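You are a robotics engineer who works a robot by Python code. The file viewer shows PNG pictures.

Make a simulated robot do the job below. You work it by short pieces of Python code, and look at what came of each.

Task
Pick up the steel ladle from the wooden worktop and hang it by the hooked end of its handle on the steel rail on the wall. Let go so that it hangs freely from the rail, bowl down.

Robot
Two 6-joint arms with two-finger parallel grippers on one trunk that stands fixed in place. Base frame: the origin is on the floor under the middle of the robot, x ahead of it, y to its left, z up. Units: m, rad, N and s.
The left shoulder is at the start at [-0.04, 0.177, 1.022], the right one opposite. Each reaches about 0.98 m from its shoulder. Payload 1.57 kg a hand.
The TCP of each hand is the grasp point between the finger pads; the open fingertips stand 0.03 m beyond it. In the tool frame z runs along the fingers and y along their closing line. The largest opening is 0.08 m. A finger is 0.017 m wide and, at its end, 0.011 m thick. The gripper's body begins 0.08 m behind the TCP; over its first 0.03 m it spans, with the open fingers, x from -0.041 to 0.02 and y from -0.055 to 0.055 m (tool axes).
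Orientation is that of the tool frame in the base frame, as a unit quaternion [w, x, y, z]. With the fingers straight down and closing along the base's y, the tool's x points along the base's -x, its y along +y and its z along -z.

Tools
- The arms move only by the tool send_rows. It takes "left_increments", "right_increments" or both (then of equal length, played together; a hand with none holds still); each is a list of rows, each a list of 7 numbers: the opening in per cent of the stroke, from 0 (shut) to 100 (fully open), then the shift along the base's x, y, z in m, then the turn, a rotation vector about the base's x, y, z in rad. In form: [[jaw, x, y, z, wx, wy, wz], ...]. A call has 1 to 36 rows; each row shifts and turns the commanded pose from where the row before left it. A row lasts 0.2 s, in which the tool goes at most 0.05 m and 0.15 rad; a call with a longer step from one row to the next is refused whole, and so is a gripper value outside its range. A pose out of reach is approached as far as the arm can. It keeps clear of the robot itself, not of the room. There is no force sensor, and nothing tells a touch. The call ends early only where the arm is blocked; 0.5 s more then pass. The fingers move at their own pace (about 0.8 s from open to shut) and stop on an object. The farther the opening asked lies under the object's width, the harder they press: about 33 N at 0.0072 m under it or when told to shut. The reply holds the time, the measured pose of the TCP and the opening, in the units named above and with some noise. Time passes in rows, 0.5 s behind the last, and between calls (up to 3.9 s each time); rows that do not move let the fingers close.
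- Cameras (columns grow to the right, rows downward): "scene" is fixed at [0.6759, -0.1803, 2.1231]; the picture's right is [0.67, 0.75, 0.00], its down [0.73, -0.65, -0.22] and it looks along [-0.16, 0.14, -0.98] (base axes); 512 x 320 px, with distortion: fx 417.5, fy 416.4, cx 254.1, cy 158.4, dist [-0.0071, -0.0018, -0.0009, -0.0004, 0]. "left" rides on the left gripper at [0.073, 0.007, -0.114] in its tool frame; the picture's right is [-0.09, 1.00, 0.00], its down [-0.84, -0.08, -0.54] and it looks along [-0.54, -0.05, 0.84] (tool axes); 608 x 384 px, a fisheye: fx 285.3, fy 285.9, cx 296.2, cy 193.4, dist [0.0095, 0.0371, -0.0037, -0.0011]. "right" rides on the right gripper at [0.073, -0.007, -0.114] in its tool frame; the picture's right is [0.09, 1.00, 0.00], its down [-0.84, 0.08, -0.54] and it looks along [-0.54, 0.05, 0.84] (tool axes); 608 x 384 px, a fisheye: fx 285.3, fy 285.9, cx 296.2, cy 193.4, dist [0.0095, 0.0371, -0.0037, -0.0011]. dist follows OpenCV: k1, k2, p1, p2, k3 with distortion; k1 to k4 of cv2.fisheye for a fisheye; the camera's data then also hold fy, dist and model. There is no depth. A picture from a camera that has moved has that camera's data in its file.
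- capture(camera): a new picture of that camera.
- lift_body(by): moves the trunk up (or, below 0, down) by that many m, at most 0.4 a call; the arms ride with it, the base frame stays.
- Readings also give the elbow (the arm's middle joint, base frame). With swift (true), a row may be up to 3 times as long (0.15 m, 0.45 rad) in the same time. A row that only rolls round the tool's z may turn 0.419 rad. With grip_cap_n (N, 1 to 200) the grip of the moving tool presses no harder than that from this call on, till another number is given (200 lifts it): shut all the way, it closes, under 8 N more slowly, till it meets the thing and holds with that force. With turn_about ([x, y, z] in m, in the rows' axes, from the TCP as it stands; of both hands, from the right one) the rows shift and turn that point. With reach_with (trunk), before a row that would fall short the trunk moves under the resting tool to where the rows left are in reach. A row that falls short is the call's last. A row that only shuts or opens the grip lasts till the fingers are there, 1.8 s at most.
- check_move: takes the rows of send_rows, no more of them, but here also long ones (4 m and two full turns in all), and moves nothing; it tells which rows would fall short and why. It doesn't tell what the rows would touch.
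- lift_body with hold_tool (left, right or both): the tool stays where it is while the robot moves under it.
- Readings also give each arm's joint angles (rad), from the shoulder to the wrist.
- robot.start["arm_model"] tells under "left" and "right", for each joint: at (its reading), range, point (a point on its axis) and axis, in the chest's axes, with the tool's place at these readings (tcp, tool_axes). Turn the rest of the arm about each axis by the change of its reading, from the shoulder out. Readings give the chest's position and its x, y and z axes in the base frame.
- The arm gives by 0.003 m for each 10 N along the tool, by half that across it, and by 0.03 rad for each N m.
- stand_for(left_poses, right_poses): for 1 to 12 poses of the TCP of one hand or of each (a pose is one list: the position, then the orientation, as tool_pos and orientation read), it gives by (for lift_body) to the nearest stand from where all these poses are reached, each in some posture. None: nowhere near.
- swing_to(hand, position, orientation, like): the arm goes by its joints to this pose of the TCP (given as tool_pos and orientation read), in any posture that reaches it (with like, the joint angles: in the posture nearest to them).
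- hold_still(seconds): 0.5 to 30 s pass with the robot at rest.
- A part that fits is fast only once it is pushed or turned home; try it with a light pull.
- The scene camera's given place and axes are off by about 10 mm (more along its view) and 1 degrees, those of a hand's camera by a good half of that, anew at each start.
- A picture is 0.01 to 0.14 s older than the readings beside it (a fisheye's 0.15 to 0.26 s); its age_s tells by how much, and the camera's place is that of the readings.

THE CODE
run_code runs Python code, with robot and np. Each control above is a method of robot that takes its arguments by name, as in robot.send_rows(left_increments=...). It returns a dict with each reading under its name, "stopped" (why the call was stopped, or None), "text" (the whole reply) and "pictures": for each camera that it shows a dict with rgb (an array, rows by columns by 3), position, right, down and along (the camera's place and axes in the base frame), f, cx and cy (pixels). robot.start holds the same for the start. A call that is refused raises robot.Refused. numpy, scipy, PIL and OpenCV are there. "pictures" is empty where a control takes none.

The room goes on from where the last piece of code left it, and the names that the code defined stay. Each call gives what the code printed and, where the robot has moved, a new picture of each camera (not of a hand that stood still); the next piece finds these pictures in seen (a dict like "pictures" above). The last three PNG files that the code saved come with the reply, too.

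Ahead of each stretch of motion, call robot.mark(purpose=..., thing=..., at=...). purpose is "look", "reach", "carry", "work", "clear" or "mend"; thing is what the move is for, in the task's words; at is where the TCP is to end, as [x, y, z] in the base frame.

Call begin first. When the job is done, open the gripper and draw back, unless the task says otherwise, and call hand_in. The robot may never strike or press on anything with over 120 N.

Request:
begin()

```text
The code runs in /workdir/runs/start0.
clock: 0.0
left_tool_pos: [0.3426, 0.0687, 1.3574]
left_orientation: [0.0, -0.001, 1.0, 0.0]
left_opening: 0.0797
left_joint angles: [-0.325, 0.141, 0.0, 0.634, -0.037, 1.464, 0.326]
left_elbow: [0.0407, 0.1599, 1.3534]
right_tool_pos: [0.373, -0.1775, 1.3401]
right_orientation: [0.001, -0.001, 1.0, 0.0]
right_opening: 0.0801
right_joint angles: [0.002, 0.127, 0.0, 0.71, 0.0, 1.457, -0.002]
right_elbow: [0.0441, -0.1748, 1.3552]
trunk travel left (down, up): [-0.301, 0.026]
chest position: [-0.0707, 0.0004, 1.0248]
chest axes: [[0.9937, 0.0, -0.1122], [0.0, 1.0, 0.0], [0.1122, 0.0, 0.9937]]
at 0 s; pictures: scene, right, left
```

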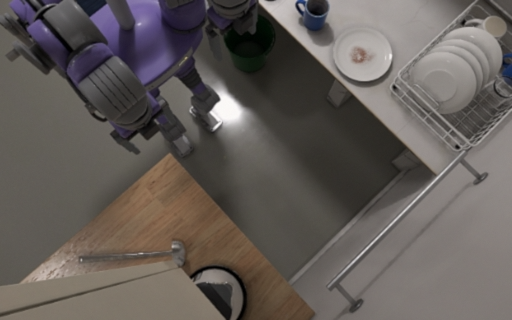

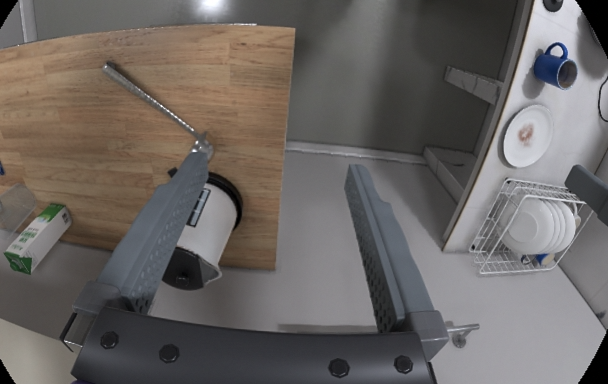

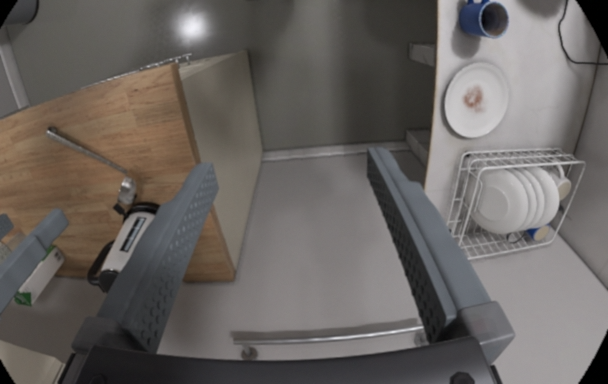

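```python
import cv2, json
from PIL import Image
S=robot.start
print(S.keys())
for k,v in S['pictures'].items():
    print(k,{a:(b if a!='rgb' else b.shape) for a,b in v.items()})
print(S['arm_model'])
print(S['text'])
def up(img,box,s,name):
    x0,y0,x1,y1=box
    im=cv2.resize(img[y0:y1,x0:x1],None,fx=s,fy=s,interpolation=cv2.INTER_CUBIC)
    Image.fromarray(im).save(name)
P=S['pictures']
up(P['scene']['rgb'],(0,0,512,320),3,'a.png')
up(P['right']['rgb'],(0,0,608,384),2.5,'b.png')
up(P['left']['rgb'],(0,0,608,384),2.5,'c.png')
```

```text
dict_keys(['stopped', 'text', 'clock', 'left_tool_pos', 'left_orientation', 'left_opening', 'left_joint angles', 'left_elbow', 'right_tool_pos', 'right_orientation', 'right_opening', 'right_joint angles', 'right_elbow', 'trunk travel left (down, up)', 'chest position', 'chest axes', 'pictures', 'arm_model'])
scene {'position': array([ 0.6759, -0.1803,  2.1231]), 'right': array([0.6668, 0.7452, 0.    ]), 'down': array([ 0.7277, -0.6511, -0.2157]), 'along': array([-0.1608,  0.1438, -0.9765]), 'f': 417.5, 'cx': 254.1, 'cy': 158.4, 'fy': 416.4, 'dist': array([-0.0071, -0.0018, -0.0009, -0.0004,  0.    ]), 'model': 'radial', 'age_s': 0.02, 'rgb': (320, 512, 3)}
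right {'position': array([ 0.301 , -0.1838,  1.4538]), 'right': array([-9.160e-02,  9.958e-01,  1.000e-04]), 'down': array([0.8368, 0.077 , 0.542 ]), 'along': array([ 0.5397,  0.0497, -0.8404]), 'f': 285.3, 'cx': 296.2, 'cy': 193.4, 'fy': 285.9, 'dist': array([ 0.0095,  0.0371, -0.0037, -0.0011]), 'model': 'fisheye', 'age_s': 0.236, 'rgb': (384, 608, 3)}
left {'position': array([0.2706, 0.0769, 1.473 ]), 'right': array([ 9.120e-02,  9.959e-01, -6.000e-04]), 'down': array([ 0.838 , -0.0764,  0.5402]), 'along': array([ 0.538 , -0.0498, -0.8415]), 'f': 285.3, 'cx': 296.2, 'cy': 193.4, 'fy': 285.9, 'dist': array([ 0.0095,  0.0371, -0.0037, -0.0011]), 'model': 'fisheye', 'age_s': 0.231, 'rgb': (384, 608, 3)}
{'left': {'at': [-0.32515, 0.14067, 0.0, 0.63373, -0.03613, 1.46433, 0.32707], 'range': [[-2.25147, 2.25147], [-0.90757, 1.46608], [0.0, 0.0], [0.48869, 2.9147], [-2.86234, 2.86234], [-2.00713, 2.00713], [-3.00197, 3.00197]], 'point': [[0.03, 0.1766, -0.1619], [0.03, 0.1766, 0.0], [0.0437, 0.1719, 0.1019], [0.0756, 0.1612, 0.3398], [0.2534, 0.1013, 0.5951], [0.3482, 0.0693, 0.5951], [0.3554, 0.0693, 0.5305]], 'axis': [[0.0, 0.0, 1.0], [0.0, 0.0, 0.0], [0.0, 0.0, 0.0], [0.0, 0.0, 0.0], [-0.9476, 0.3195, 0.0], [0.3192, 0.947, 0.0361], [-0.1122, 0.0, 0.9937]], 'slides': [False, False, False, False, False, False, False], 'tcp': [0.3728, 0.0693, 0.3765], 'tool_axes': [[-0.9937, 0.0, -0.1122], [0.0, 1.0, 0.0], [0.1122, 0.0, -0.9937]]}, 'right': {'at': [0.00262, 0.12706, 0.0, 0.7107, -0.0007, 1.45718, -0.00157], 'range': [[-2.25147, 2.25147], [-0.90757, 1.46608], [0.0, 0.0], [0.48869, 2.9147], [-2.86234, 2.86234], [-2.00713, 2.00713], [-3.00197, 3.00197]], 'point': [[0.03, -0.1766, -0.1619], [0.03, -0.1766, 0.0], [0.0431, -0.1766, 0.1021], [0.0735, -0.1767, 0.3404], [0.2802, -0.1772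, 0.5805], [0.3802, -0.1774, 0.5805], [0.3876, -0.1775, 0.5159]], 'axis': [[0.0, 0.0, -1.0], [0.0, 0.0, 0.0], [0.0, 0.0, 0.0], [0.0, 0.0, 0.0], [1.0, -0.0025, 0.0], [0.0025, 1.0, -0.0008], [0.1134, -0.001, -0.9936]], 'slides': [False, False, False, False, False, False, False], 'tcp': [0.4051, -0.1777, 0.3619], 'tool_axes': [[-0.9936, 0.0008, -0.1134], [0.0009, 1.0, -0.0009], [0.1134, -0.001, -0.9936]]}}
clock: 0.0
left_tool_pos: [0.3426, 0.0687, 1.3574]
left_orientation: [0.0, -0.001, 1.0, 0.0]
left_opening: 0.0797
left_joint angles: [-0.325, 0.141, 0.0, 0.634, -0.037, 1.464, 0.326]
left_elbow: [0.0407, 0.1599, 1.3534]
right_tool_pos: [0.373, -0.1775, 1.3401]
right_orientation: [0.001, -0.001, 1.0, 0.0]
right_opening: 0.0801
right_joint angles: [0.002, 0.127, 0.0, 0.71, 0.0, 1.457, -0.002]
right_elbow: [0.0441, -0.1748, 1.3552]
trunk travel left (down, up): [-0.301, 0.026]
chest position: [-0.0707, 0.0004, 1.0248]
chest axes: [[0.9937, 0.0, -0.1122], [0.0, 1.0, 0.0], [0.1122, 0.0, 0.9937]]
at 0 s; pictures: a.png, b.png, c.png
```

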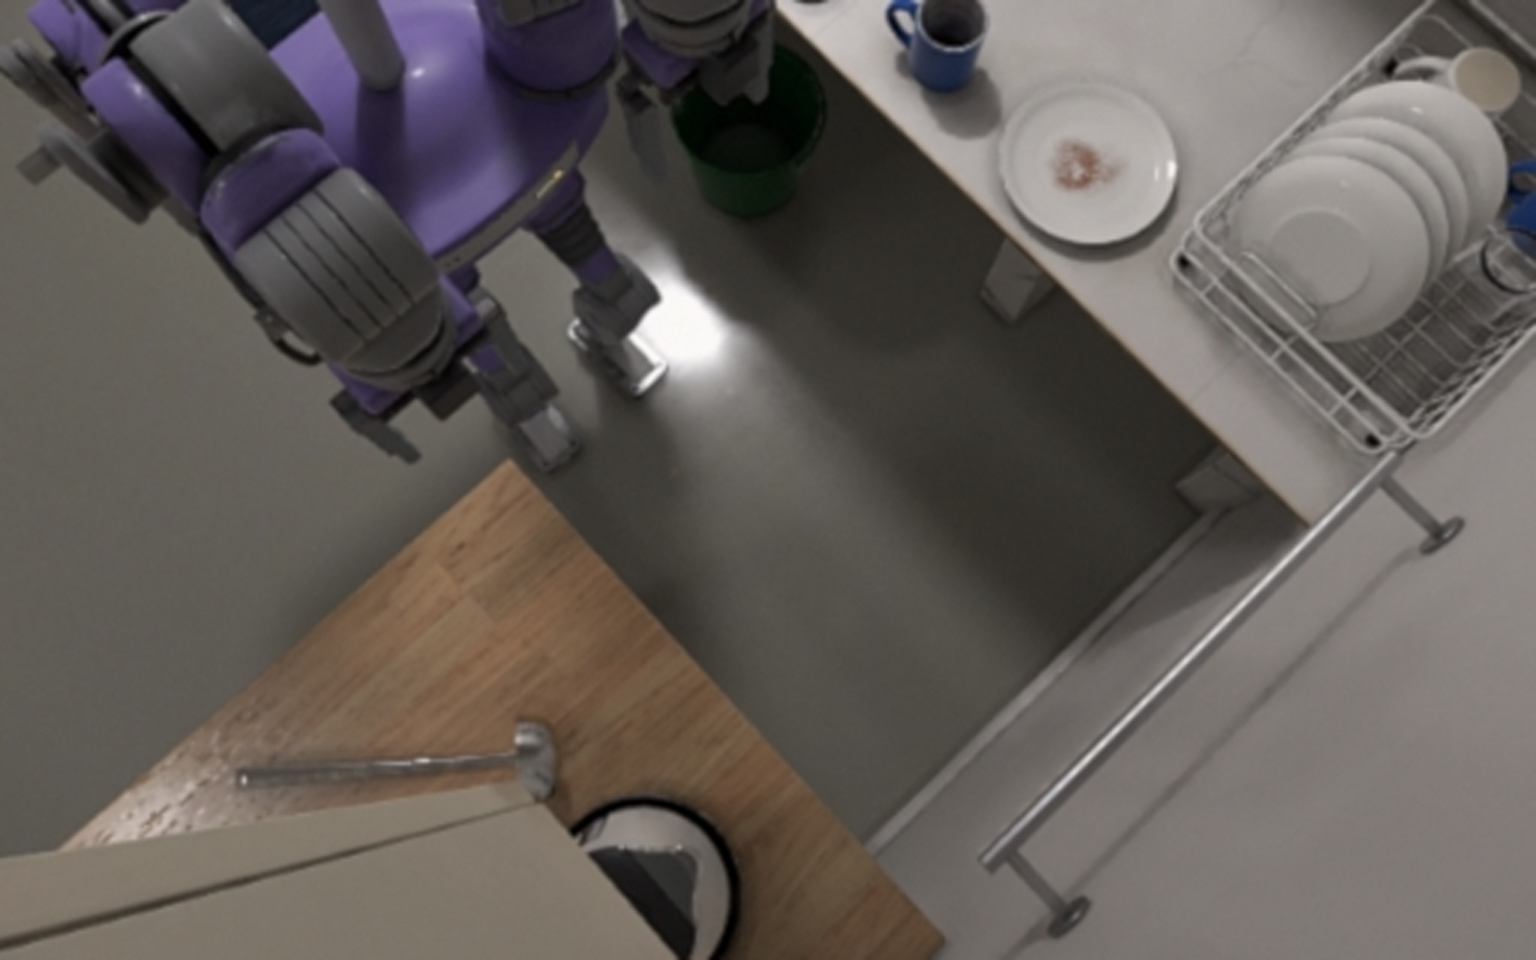

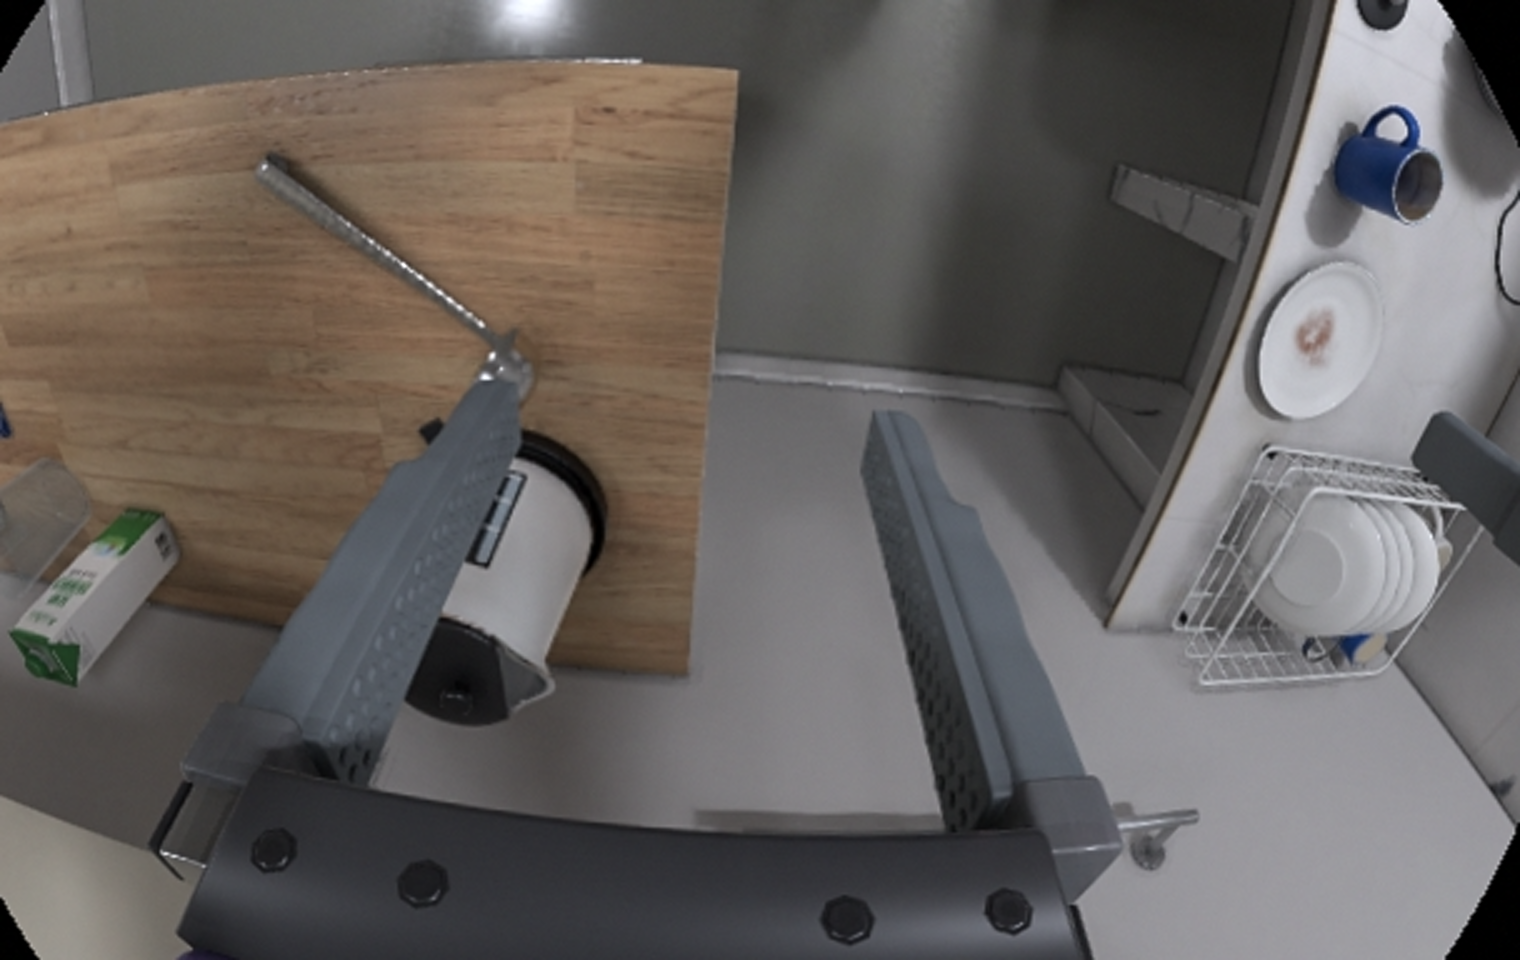

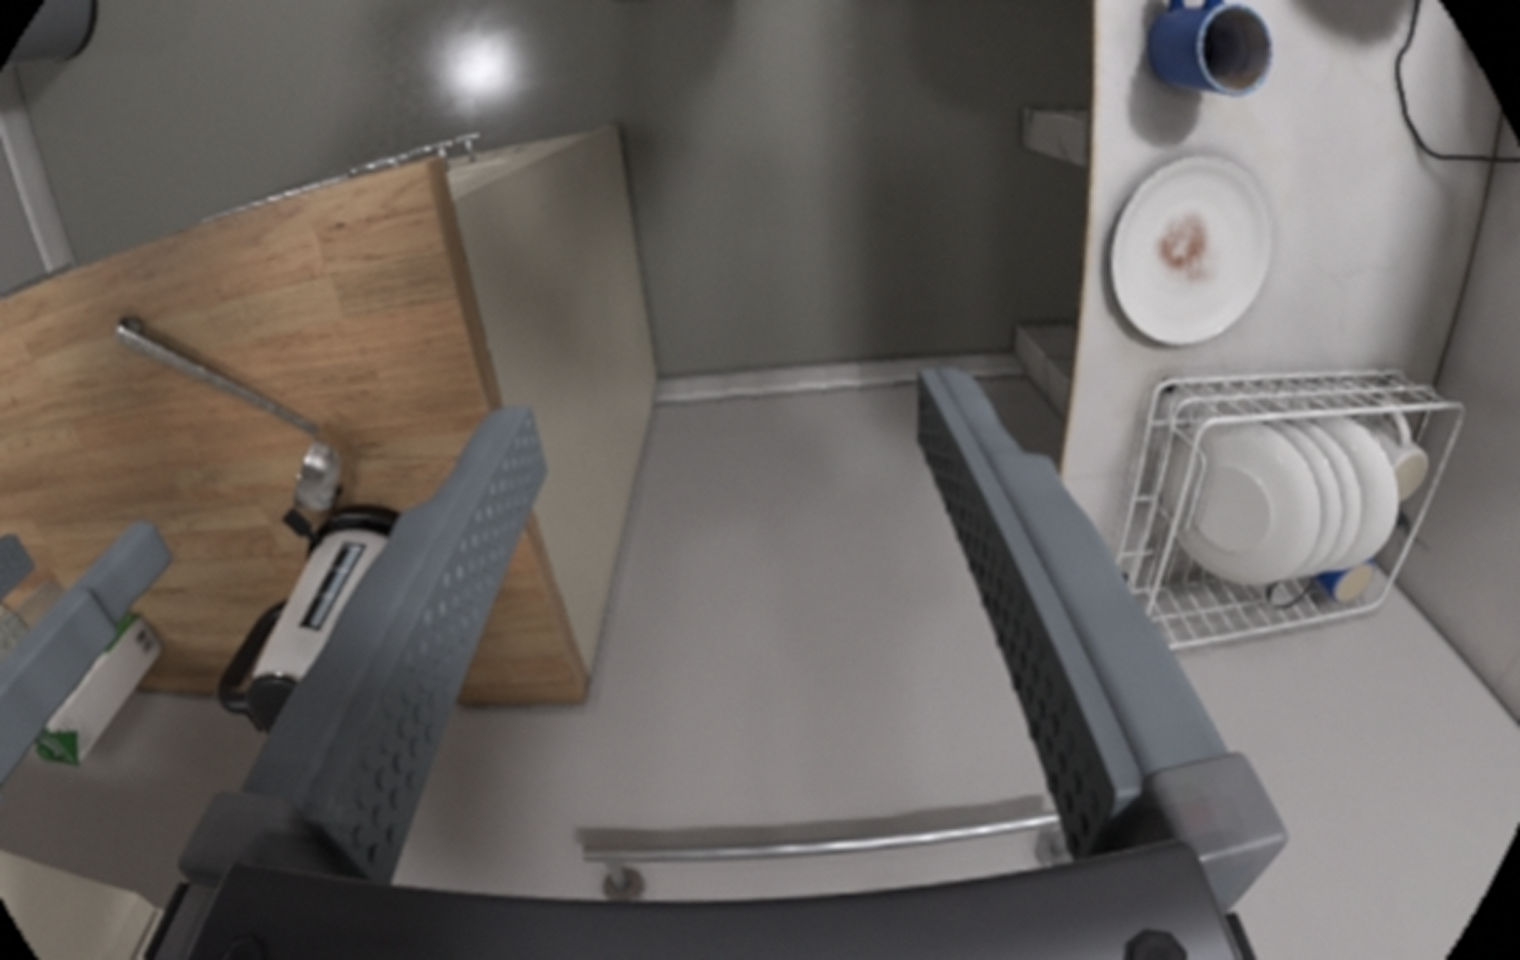

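```python
def Kof(p): return np.array([[p['f'],0,p['cx']],[0,p['fy'],p['cy']],[0,0,1.]])
def Rof(p): return np.array([p['right'],p['down'],p['along']]).T
def ray(p,uv):
    pt=np.array(uv,float).reshape(1,1,2)
    if p['model']=='fisheye':
        x=(uv[0]-p['cx'])/p['f']; y=(uv[1]-p['cy'])/p['fy']
        td=np.hypot(x,y); t=td; k=p['dist']
        for i in range(30):
            f=t*(1+k[0]*t**2+k[1]*t**4+k[2]*t**6+k[3]*t**8)-td
            d=1+3*k[0]*t**2+5*k[1]*t**4+7*k[2]*t**6+9*k[3]*t**8
            t-=f/d
        v=np.array([np.sin(t)*x/max(td,1e-9),np.sin(t)*y/max(td,1e-9),np.cos(t)])
    else:
        n=cv2.undistortPoints(pt,Kof(p),p['dist'])[0,0]
        v=np.array([n[0],n[1],1.]); v/=np.linalg.norm(v)
    d=Rof(p)@v
    return np.array(p['position'],float),d/np.linalg.norm(d)
def proj(p,X):
    X=np.atleast_2d(np.array(X,float))
    c=(X-p['position'])@Rof(p)
    if p['model']=='fisheye':
        r=np.hypot(c[:,0],c[:,1]); t=np.arctan2(r,c[:,2]); k=p['dist']
        td=t*(1+k[0]*t**2+k[1]*t**4+k[2]*t**6+k[3]*t**8)
        s=td/np.maximum(r,1e-9)
        return np.stack([p['cx']+p['f']*c[:,0]*s,p['cy']+p['fy']*c[:,1]*s],1)
    o,_=cv2.projectPoints(c,np.zeros(3),np.zeros(3),Kof(p),p['dist'])
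    return o[:,0]
def tri(obs):
    A=np.zeros((3,3));b=np.zeros(3);rs=[]
    for p,uv in obs:
        o,d=ray(p,uv);M=np.eye(3)-np.outer(d,d);A+=M;b+=M@o;rs.append((o,d))
    X=np.linalg.solve(A,b)
    return X,[round(float(np.linalg.norm(np.cross(X-o,d))),4) for o,d in rs]
def onz(p,uv,z):
    o,d=ray(p,uv);return o+d*(z-o[2])/d[2]
def zoom(img,box,s,name=None,step=10,pts=None,gamma=1.0):
    x0,y0,x1,y1=box
    sub=img[y0:y1,x0:x1]
    if gamma!=1: sub=(255*(sub/255.)**gamma).astype(np.uint8)
    im=cv2.resize(sub,None,fx=s,fy=s,interpolation=cv2.INTER_CUBIC).copy()
    for x in range((x0//step+1)*step,x1,step):
        X=int((x-x0+.5)*s); cv2.line(im,(X,0),(X,8),(255,255,0),1); cv2.putText(im,str(x),(X-12,20),0,.35,(255,255,0),1)
    for y in range((y0//step+1)*step,y1,step):
        Y=int((y-y0+.5)*s); cv2.line(im,(0,Y),(8,Y),(255,255,0),1); cv2.putText(im,str(y),(10,Y+4),0,.35,(255,255,0),1)
    if pts is not None:
        for u,v in pts:
            if np.isfinite(u) and abs(u)<1e4 and abs(v)<1e4: cv2.circle(im,(int((u-x0+.5)*s),int((v-y0+.5)*s)),2,(255,0,0),-1)
    if name: Image.fromarray(im).save(name)
    return im
np.set_printoptions(precision=4,suppress=True)
zoom(P['scene']['rgb'],(65,220,205,290),10,'a.png')
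zoom(P['right']['rgb'],(90,45,230,185),8,'b.png')
zoom(P['left']['rgb'],(35,110,165,220),9,'c.png')
```

```text
at 0 s; pictures: a.png, b.png, c.png
```

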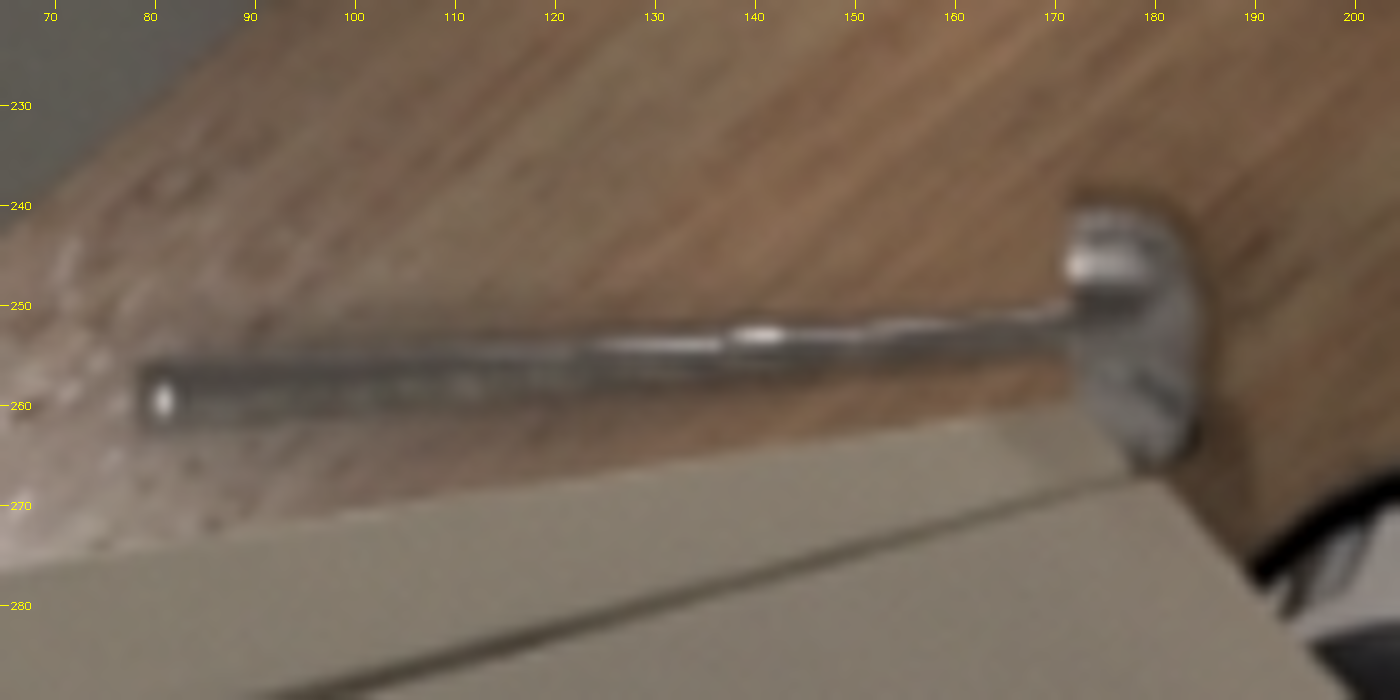

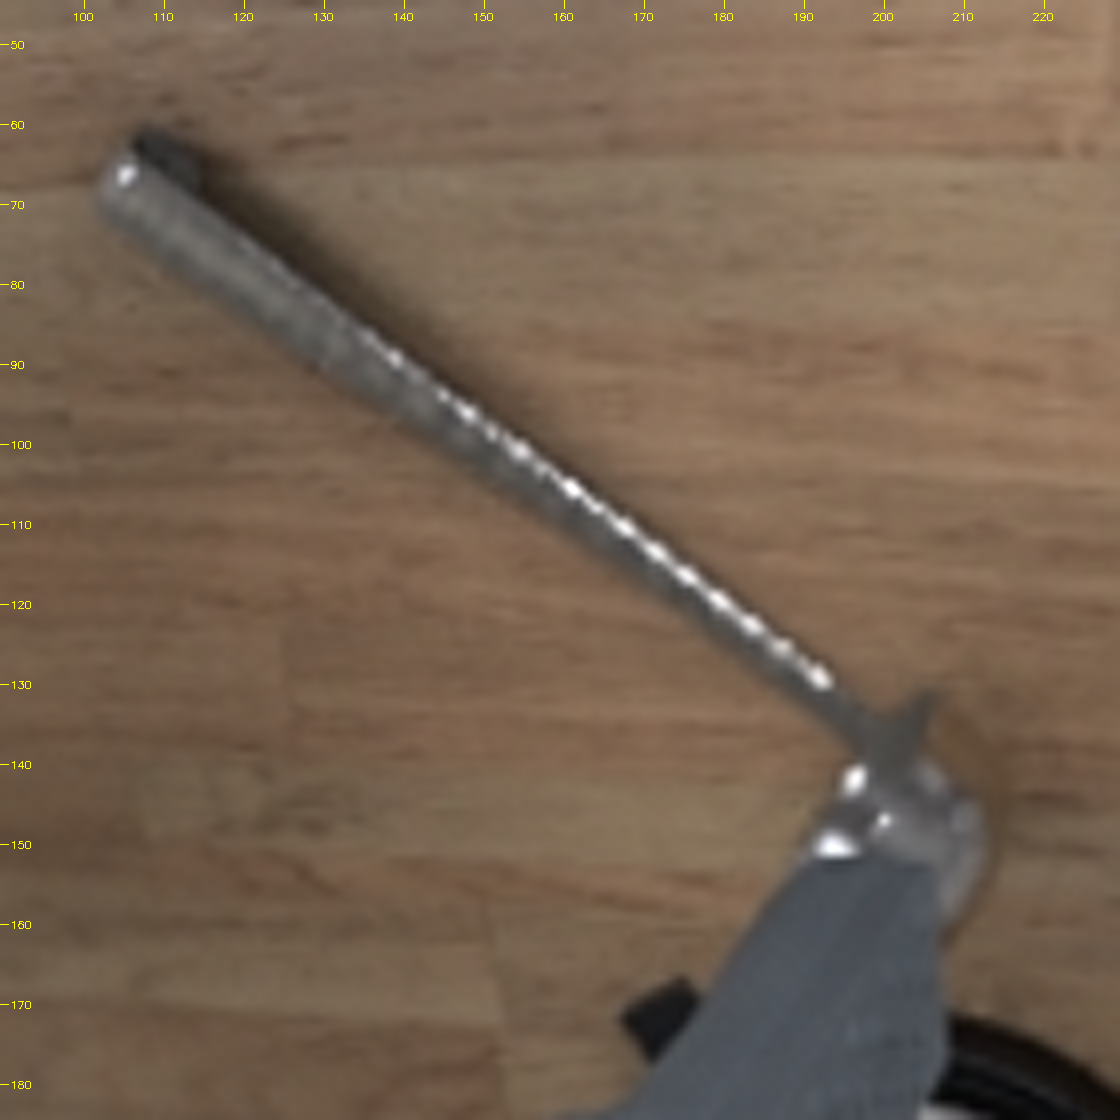

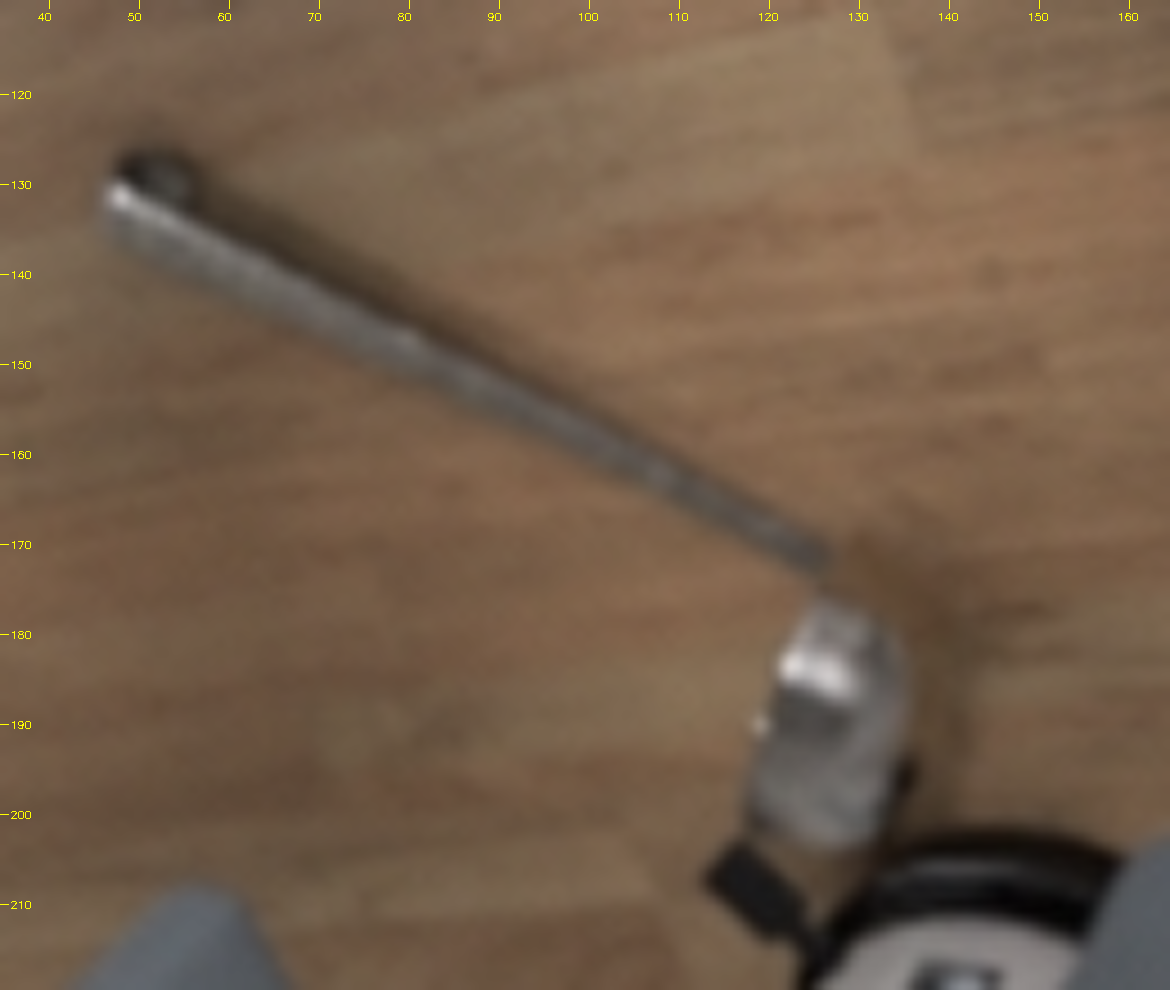

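```python
sc,rc,lc=P['scene'],P['right'],P['left']
print('hook end',tri([(sc,(79.5,259)),(rc,(103.5,67)),(lc,(47,132.5))]))
print('hook end rl',tri([(rc,(103.5,67)),(lc,(47,132.5))]))
print('hook end sr',tri([(sc,(79.5,259)),(rc,(103.5,67))]))
print('neck',tri([(sc,(171,252.5)),(rc,(198,137)),(lc,(126,172))]))
print('corner near',tri([(sc,(511/3,460/3)),(rc,(738/2.5,70/2.5)),(lc,(428/2.5,157/2.5))]))
print('corner far',tri([(sc,(945/3,940/3)),(rc,(689/2.5,675/2.5)),(lc,(578/2.5,703/2.5))]))
zoom(sc['rgb'],(310,130,512,320),6,'a.png')
zoom(rc['rgb'],(260,290,500,370),6,'b.png')
zoom(lc['rgb'],(210,300,460,380),6,'c.png')
```

```text
hook end (array([ 0.3721, -0.5555,  0.944 ]), [0.0019, 0.0034, 0.0017])
hook end rl (array([ 0.3724, -0.5611,  0.9391]), [0.0023, 0.0023])
hook end sr (array([ 0.3712, -0.5564,  0.9426]), [0.0026, 0.0026])
neck (array([ 0.5226, -0.3621,  0.9259]), [0.0051, 0.0029, 0.0024])
corner near (array([ 0.2983, -0.1811,  0.9063]), [0.0039, 0.0049, 0.0012])
corner far (array([ 0.9117, -0.1782,  0.9201]), [0.0092, 0.0109, 0.0069])
at 0 s; pictures: a.png, b.png, c.png
```

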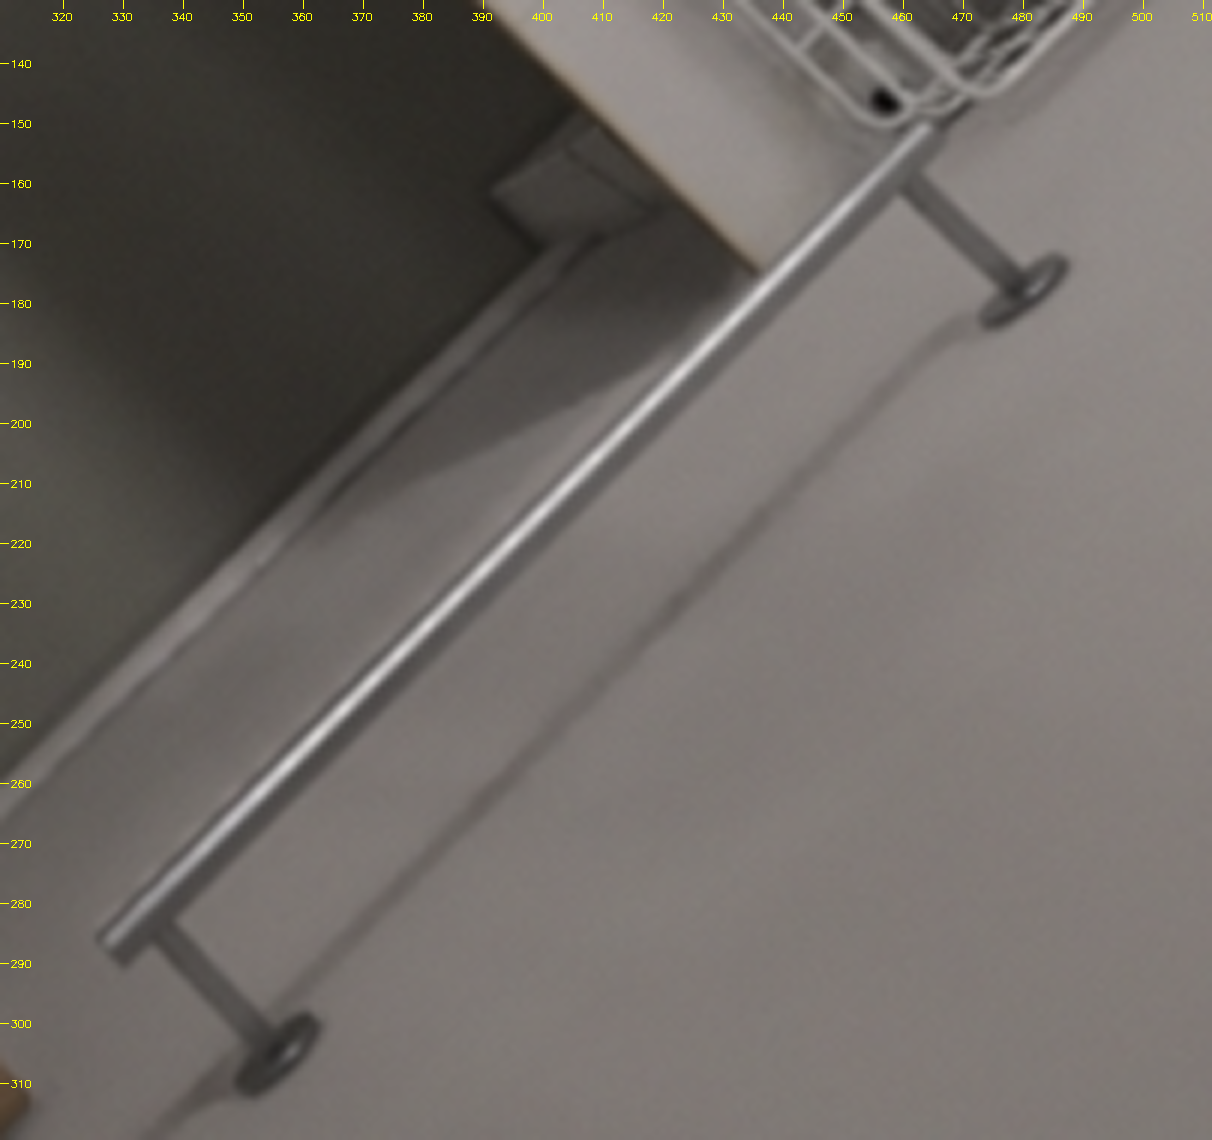

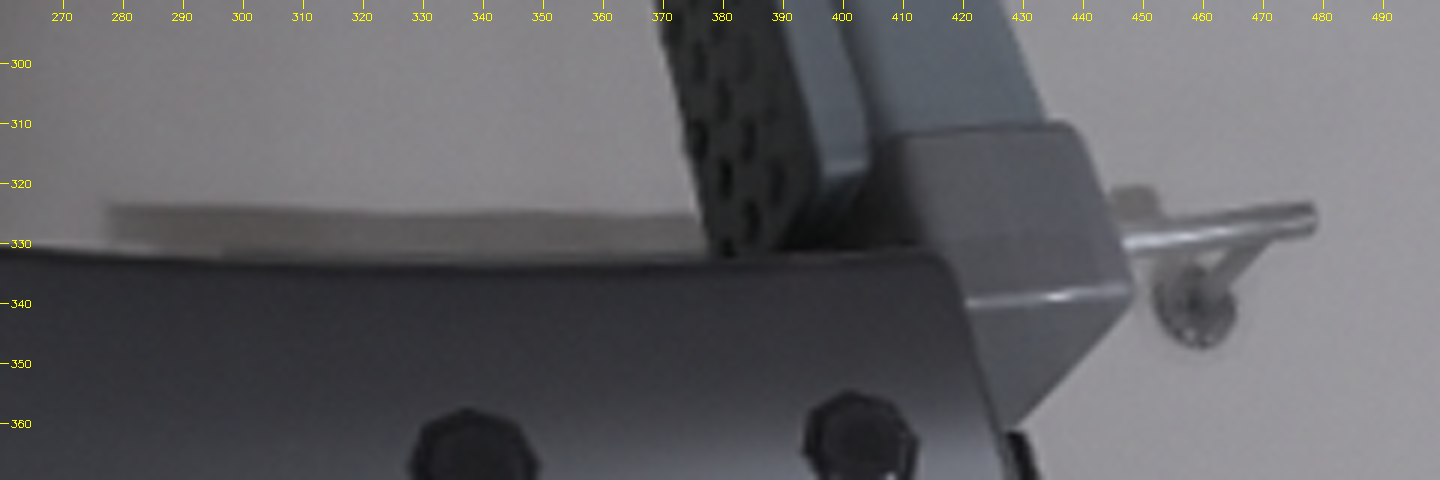

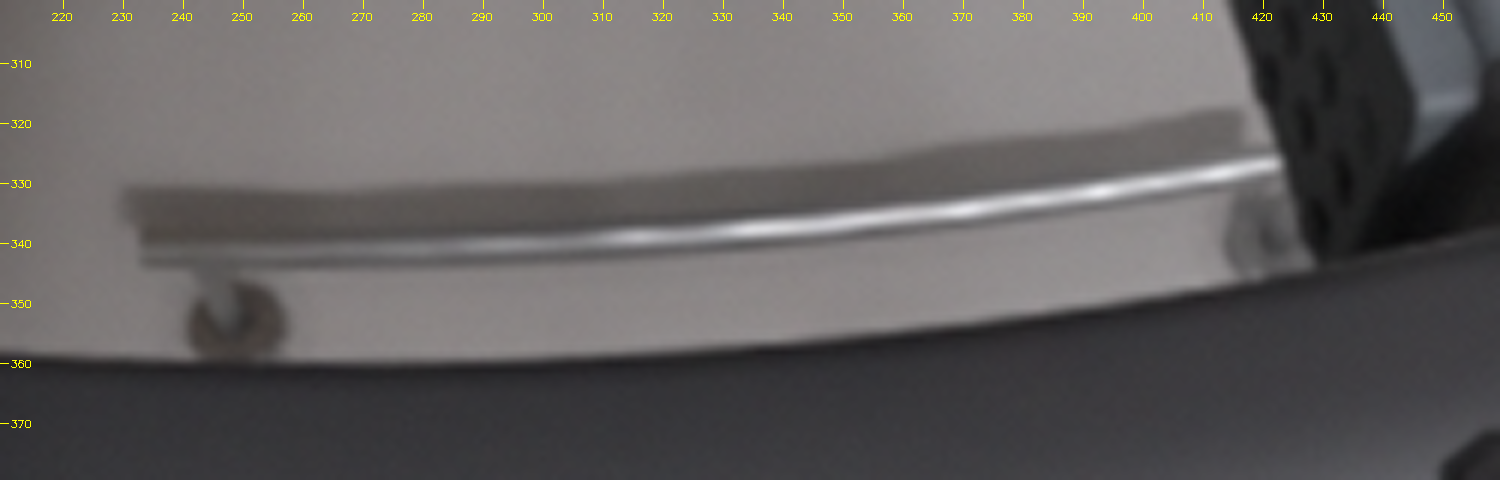

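```python
print('rail R end',tri([(sc,(328,288)),(lc,(233,340.5))]))
print('rail L end',tri([(sc,(465,151)),(rc,(479,325.8))]))
print('plate R',tri([(sc,(356,305)),(lc,(249,354))]))
print('plate L',tri([(sc,(480.5,178)),(rc,(459,340.5)),(lc,(420.5,339))]))
zoom(sc['rgb'],(0,220,330,320),4,'a.png',step=20)
zoom(rc['rgb'],(0,130,300,384),4,'b.png',step=20)
zoom(lc['rgb'],(0,160,260,384),4,'c.png',step=20)
```

```text
rail R end (array([ 0.8439, -0.1157,  1.1668]), [0.0024, 0.0024])
rail L end (array([0.8457, 0.3408, 1.1506]), [0.0119, 0.0119])
plate R (array([ 0.9106, -0.0942,  1.1679]), [0.0014, 0.0014])
plate L (array([0.9136, 0.3177, 1.1561]), [0.0111, 0.0159, 0.0074])
at 0 s; pictures: a.png, b.png, c.png
```

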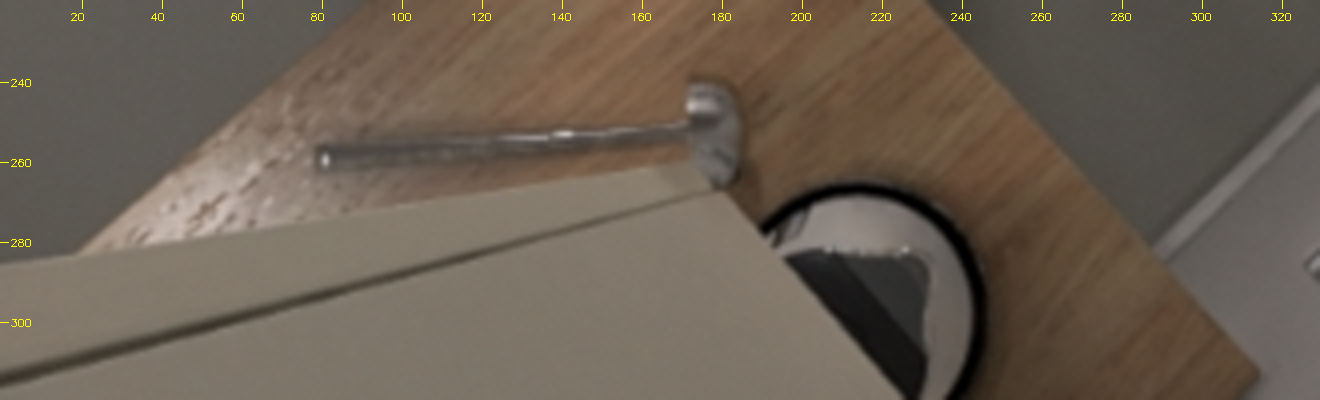

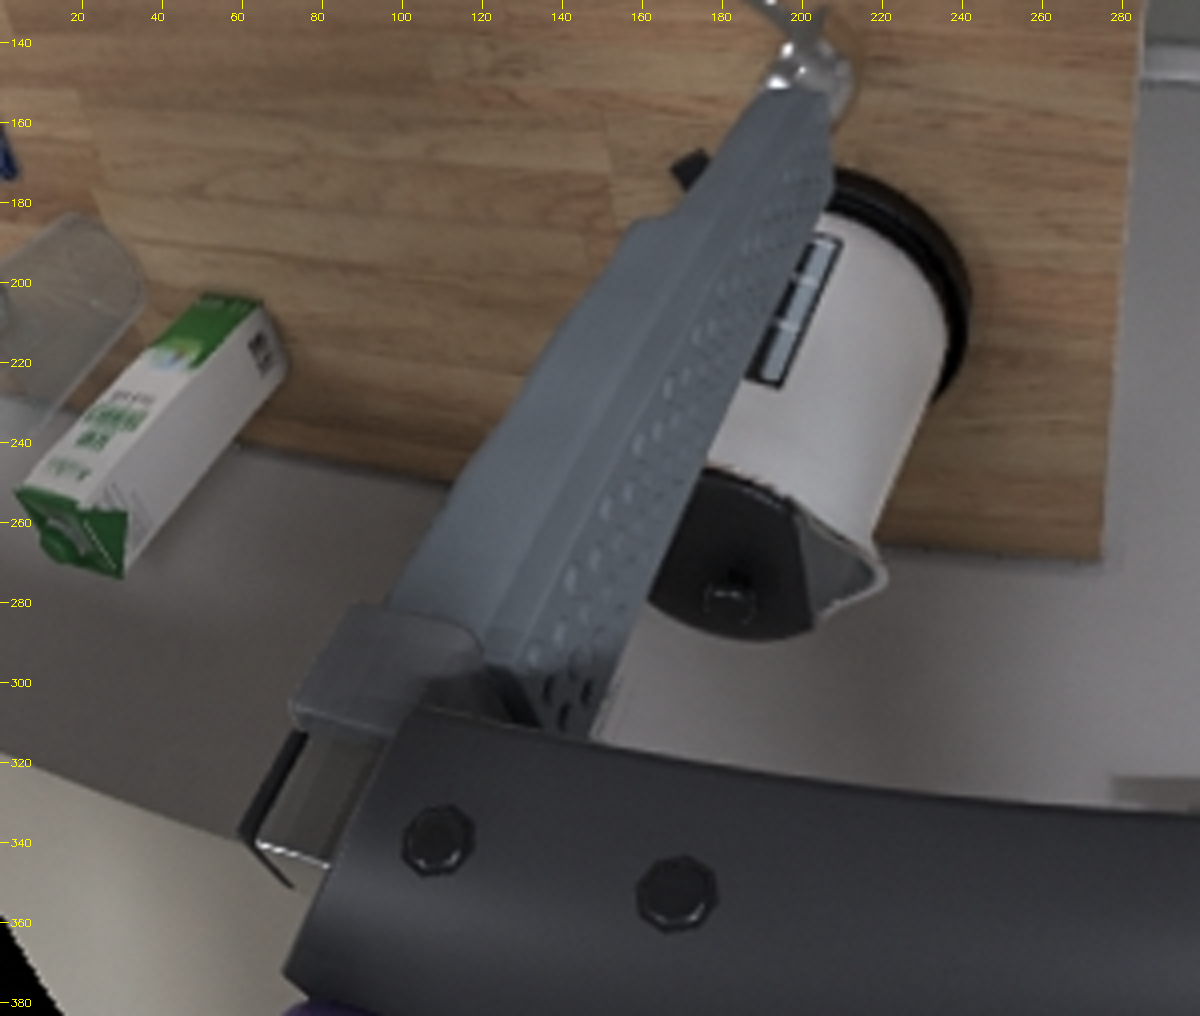

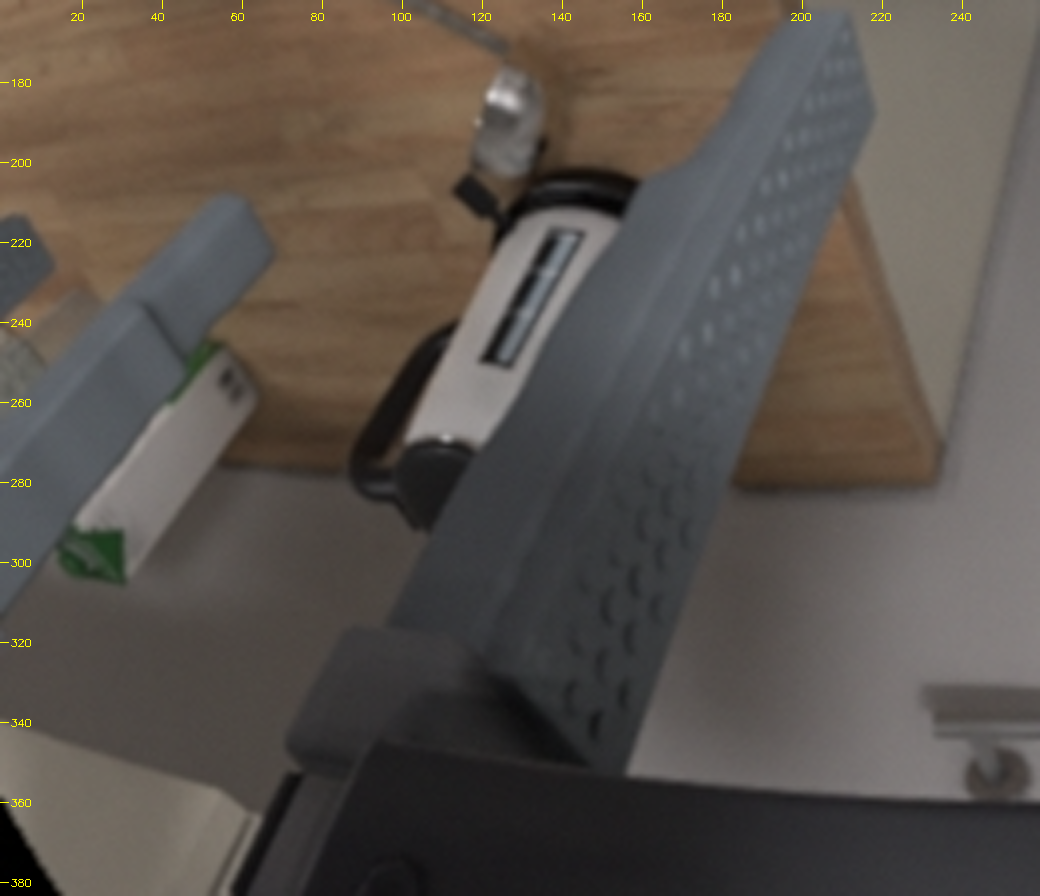

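```python
from scipy.spatial.transform import Rotation as Rot, Slerp
def onx(p,uv,x):
    o,d=ray(p,uv);return o+d*(x-o[0])/d[0]
def ony(p,uv,y):
    o,d=ray(p,uv);return o+d*(y-o[1])/d[1]
c1=onx(lc,(55,356),0.915);print('cupboard back bottom corner',c1, onx(lc,(2,342),0.915), onx(rc,(2,318),.915))
print('cupboard front corner',onz(sc,(171,260),c1[2]),ony(sc,(171,260),c1[1]))
for uv in [(190,278),(213,266),(235,273),(245,295),(238,319)]: print('kettle base',onz(sc,uv,0.925))
print('spout',tri([(sc,(230,283)),(rc,(220,274))]))
print('switch',tri([(lc,(118,208)),(rc,(173,172))]))
print('bowl',onz(sc,(176,240),0.95),onz(sc,(178,267),0.95),onz(sc,(184,253),0.95), onz(sc,(171.5,253),0.95))
def q2R(q): return Rot.from_quat([q[1],q[2],q[3],q[0]])
def R2q(R):
    q=R.as_quat(); return [q[3],q[0],q[1],q[2]]
def Rax(x,z):
    z=np.array(z,float);z/=np.linalg.norm(z);x=np.array(x,float);x=x-z*(x@z);x/=np.linalg.norm(x)
    return Rot.from_matrix(np.array([x,np.cross(z,x),z]).T)
p0=np.array(S['right_tool_pos']);R0=q2R(S['right_orientation'])
hd=np.array([0.5226-0.3721,-0.3621+0.5555,0]);hd/=np.linalg.norm(hd);print(hd,np.degrees(np.arctan2(hd[1],hd[0])))
Rg=Rax(hd,[0,0,-1]);pg=np.array([0.3721,-0.5555,0.945])+hd*0.11
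Rh=Rax([0,0,-1],[1,0,0]);ph=np.array([0.81,0.0,1.08])
def longrows(poses,jaw=100):
    rows=[]
    for (a,Ra),(b,Rb) in zip(poses[:-1],poses[1:]):
        rows.append([jaw,*(np.array(b)-a),*(Rb*Ra.inv()).as_rotvec()])
    return [[float(x) for x in r] for r in rows]
r=robot.check_move(right_increments=longrows([(p0,R0),(pg+[0,0,.12],Rg),(pg,Rg),(pg+[0,0,.15],Rg),(np.array([0.6,-0.03,1.12]),Rh),(ph,Rh)]))
print(r['text'])
```

```text
cupboard back bottom corner [ 0.915  -0.6958  1.2488] [ 0.915  -0.9893  1.2581] [ 0.915  -0.9282  1.2333]
cupboard front corner [ 0.5775 -0.3194  1.2488] [ 0.3112 -0.6958 -1.1172]
kettle base [ 0.6137 -0.3626  0.925 ]
kettle base [ 0.6315 -0.2941  0.925 ]
kettle base [ 0.6866 -0.2609  0.925 ]
kettle base [ 0.7489 -0.2791  0.925 ]
kettle base [ 0.783  -0.3347  0.925 ]
spout (array([ 0.6927, -0.2769,  1.1268]), [0.0064, 0.0064])
switch (array([ 0.6084, -0.4264,  0.9381]), [0.0059, 0.0059])
bowl [ 0.5114 -0.3224  0.95  ] [ 0.571  -0.3645  0.95  ] [ 0.5531 -0.3284  0.95  ] [ 0.5303 -0.354   0.95  ]
[0.6141 0.7892 0.    ] 52.110662157992365
every row is in reach
at 0 s; pictures: scene
```

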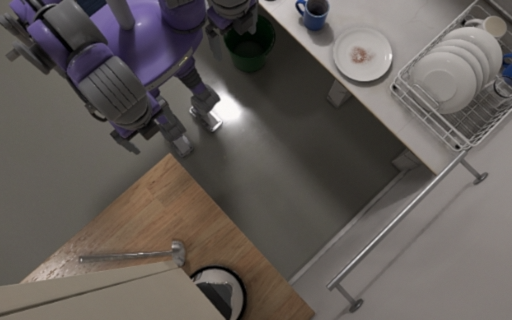

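```python
print(tri([(sc,(171,260)),(lc,(55,356))]), tri([(sc,(178,267)),(lc,(63,363))]))
X=tri([(sc,(171,260)),(lc,(55,356))])[0]
print(onx(rc,(2,318),X[0]),onx(rc,(60,339),X[0]),onx(lc,(2,342),X[0]))
print(ony(sc,(0,286),X[1]))
def avgcap(cam,n=6):
    ps=[robot.capture(camera=cam)['pictures'][cam] for i in range(n)]
    p=dict(ps[-1]); p['rgb']=np.mean([q['rgb'].astype(float) for q in ps],0).round().astype(np.uint8)
    for k in ['position','right','down','along']: p[k]=np.mean([q[k] for q in ps],0)
    return p
V={}
V['s0']=avgcap('scene');V['r0']=avgcap('right');V['l0']=avgcap('left')
for k in V: print(k,V[k]['position'],V[k]['along'])
zoom(V['r0']['rgb'],(95,52,135,92),20,'a.png',step=5,gamma=.7)
zoom(V['l0']['rgb'],(38,118,78,150),20,'b.png',step=5,gamma=.7)
```

```text
(array([ 0.5891, -0.3025,  1.3623]), [0.0016, 0.0016]) (array([ 0.607 , -0.3005,  1.3636]), [0.0013, 0.0013])
[ 0.5891 -0.533   1.3504] [ 0.5891 -0.4278  1.3494] [ 0.5891 -0.45    1.3668]
[ 0.5938 -0.3025  1.8742]
s0 [ 0.6759 -0.1803  2.1231] [-0.1608  0.1438 -0.9765]
r0 [ 0.301  -0.1838  1.4538] [ 0.5397  0.0497 -0.8404]
l0 [0.2706 0.0769 1.473 ] [ 0.538  -0.0498 -0.8415]
at 0 s; pictures: a.png, b.png
```

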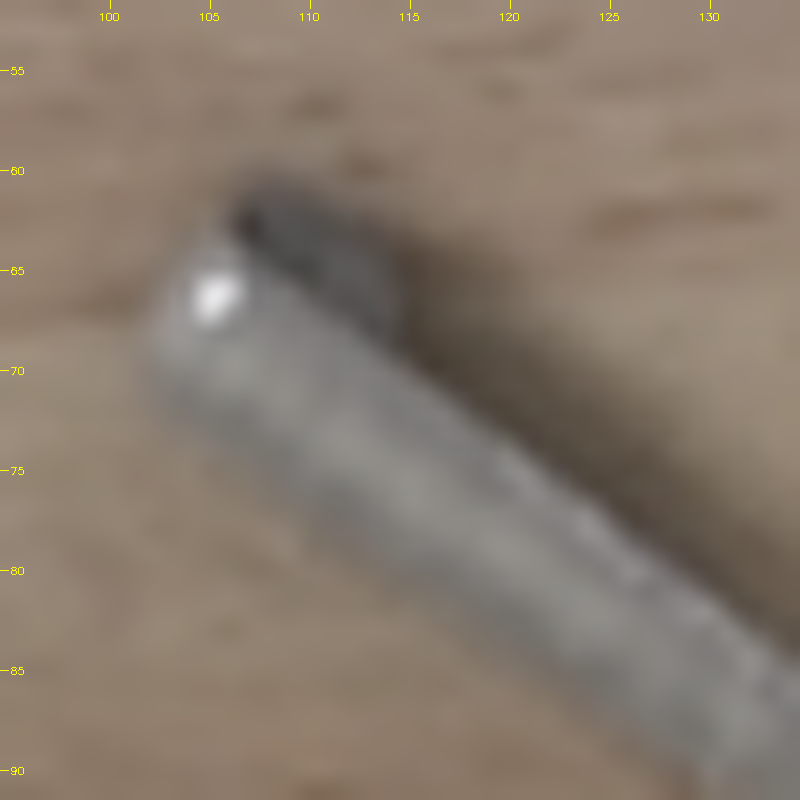

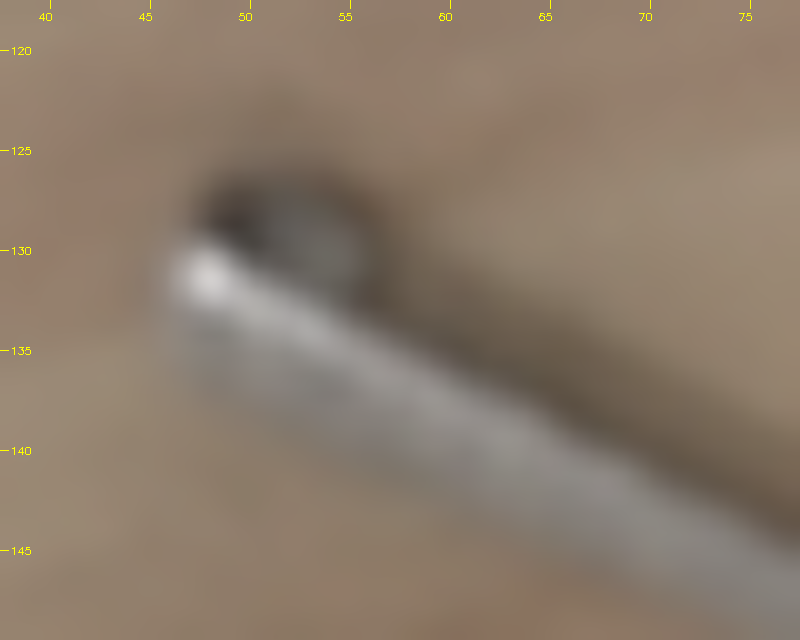

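```python
# nominal hand-eye from start data
def hand_eye(p,pos,q):
    R=q2R(q).as_matrix()
    return R.T@(p['position']-np.array(pos)), R.T@Rof(p)
tR,RR=hand_eye(V['r0'],S['right_tool_pos'],S['right_orientation']);print(tR,RR)
def camat(pos,R,base=None):
    p=dict(V['r0']);M=R.as_matrix();p['position']=np.array(pos)+M@tR;C=M@RR
    p['right'],p['down'],p['along']=C.T;return p
hook0=np.array([0.372,-0.556,0.935]);neck0=np.array([0.523,-0.362,0.92]);bowl0=np.array([0.54,-0.345,0.95])
for pos,yaw in [((0.40,-0.41,1.12),-50),((0.39,-0.39,1.12),-45),((0.39,-0.43,1.10),-55),((0.39,-0.42,1.10),-65),((0.38,-0.40,1.10),-60),((0.44,-0.469,1.0),-128)]:
    R=Rot.from_euler('z',yaw,degrees=True)*R0
    c=camat(pos,R);d=c['position']-hook0
    print(pos,yaw,proj(c,[hook0,pg,neck0,bowl0]).round().tolist(),'side angle',np.degrees(np.arctan2(d@[-hd[1],hd[0],0],d[2])).round(),np.linalg.norm(d).round(3))
```

```text
[ 0.0718 -0.0062 -0.1138] [[ 0.0896 -0.838  -0.5381]
 [ 0.996   0.0753  0.0486]
 [-0.0003 -0.5403  0.8415]]
(0.4, -0.41, 1.12) -50 [[195.0, 168.0], [284.0, 160.0], [395.0, 141.0], [421.0, 152.0]] side angle 25.0 0.359
(0.39, -0.39, 1.12) -45 [[185.0, 175.0], [271.0, 175.0], [380.0, 163.0], [405.0, 176.0]] side angle 28.0 0.368
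(0.39, -0.43, 1.1) -55 [[213.0, 177.0], [308.0, 162.0], [422.0, 133.0], [452.0, 143.0]] side angle 26.0 0.334
(0.39, -0.42, 1.1) -65 [[225.0, 194.0], [313.0, 166.0], [423.0, 119.0], [454.0, 124.0]] side angle 26.0 0.343
(0.38, -0.4, 1.1) -60 [[217.0, 204.0], [304.0, 185.0], [414.0, 146.0], [443.0, 155.0]] side angle 30.0 0.354
(0.44, -0.469, 1.0) -128 [[284.0, 257.0], [295.0, 145.0], [315.0, -67.0], [329.0, -123.0]] side angle 2.0 0.255
at 0 s; pictures: none, as the robot has not moved
```

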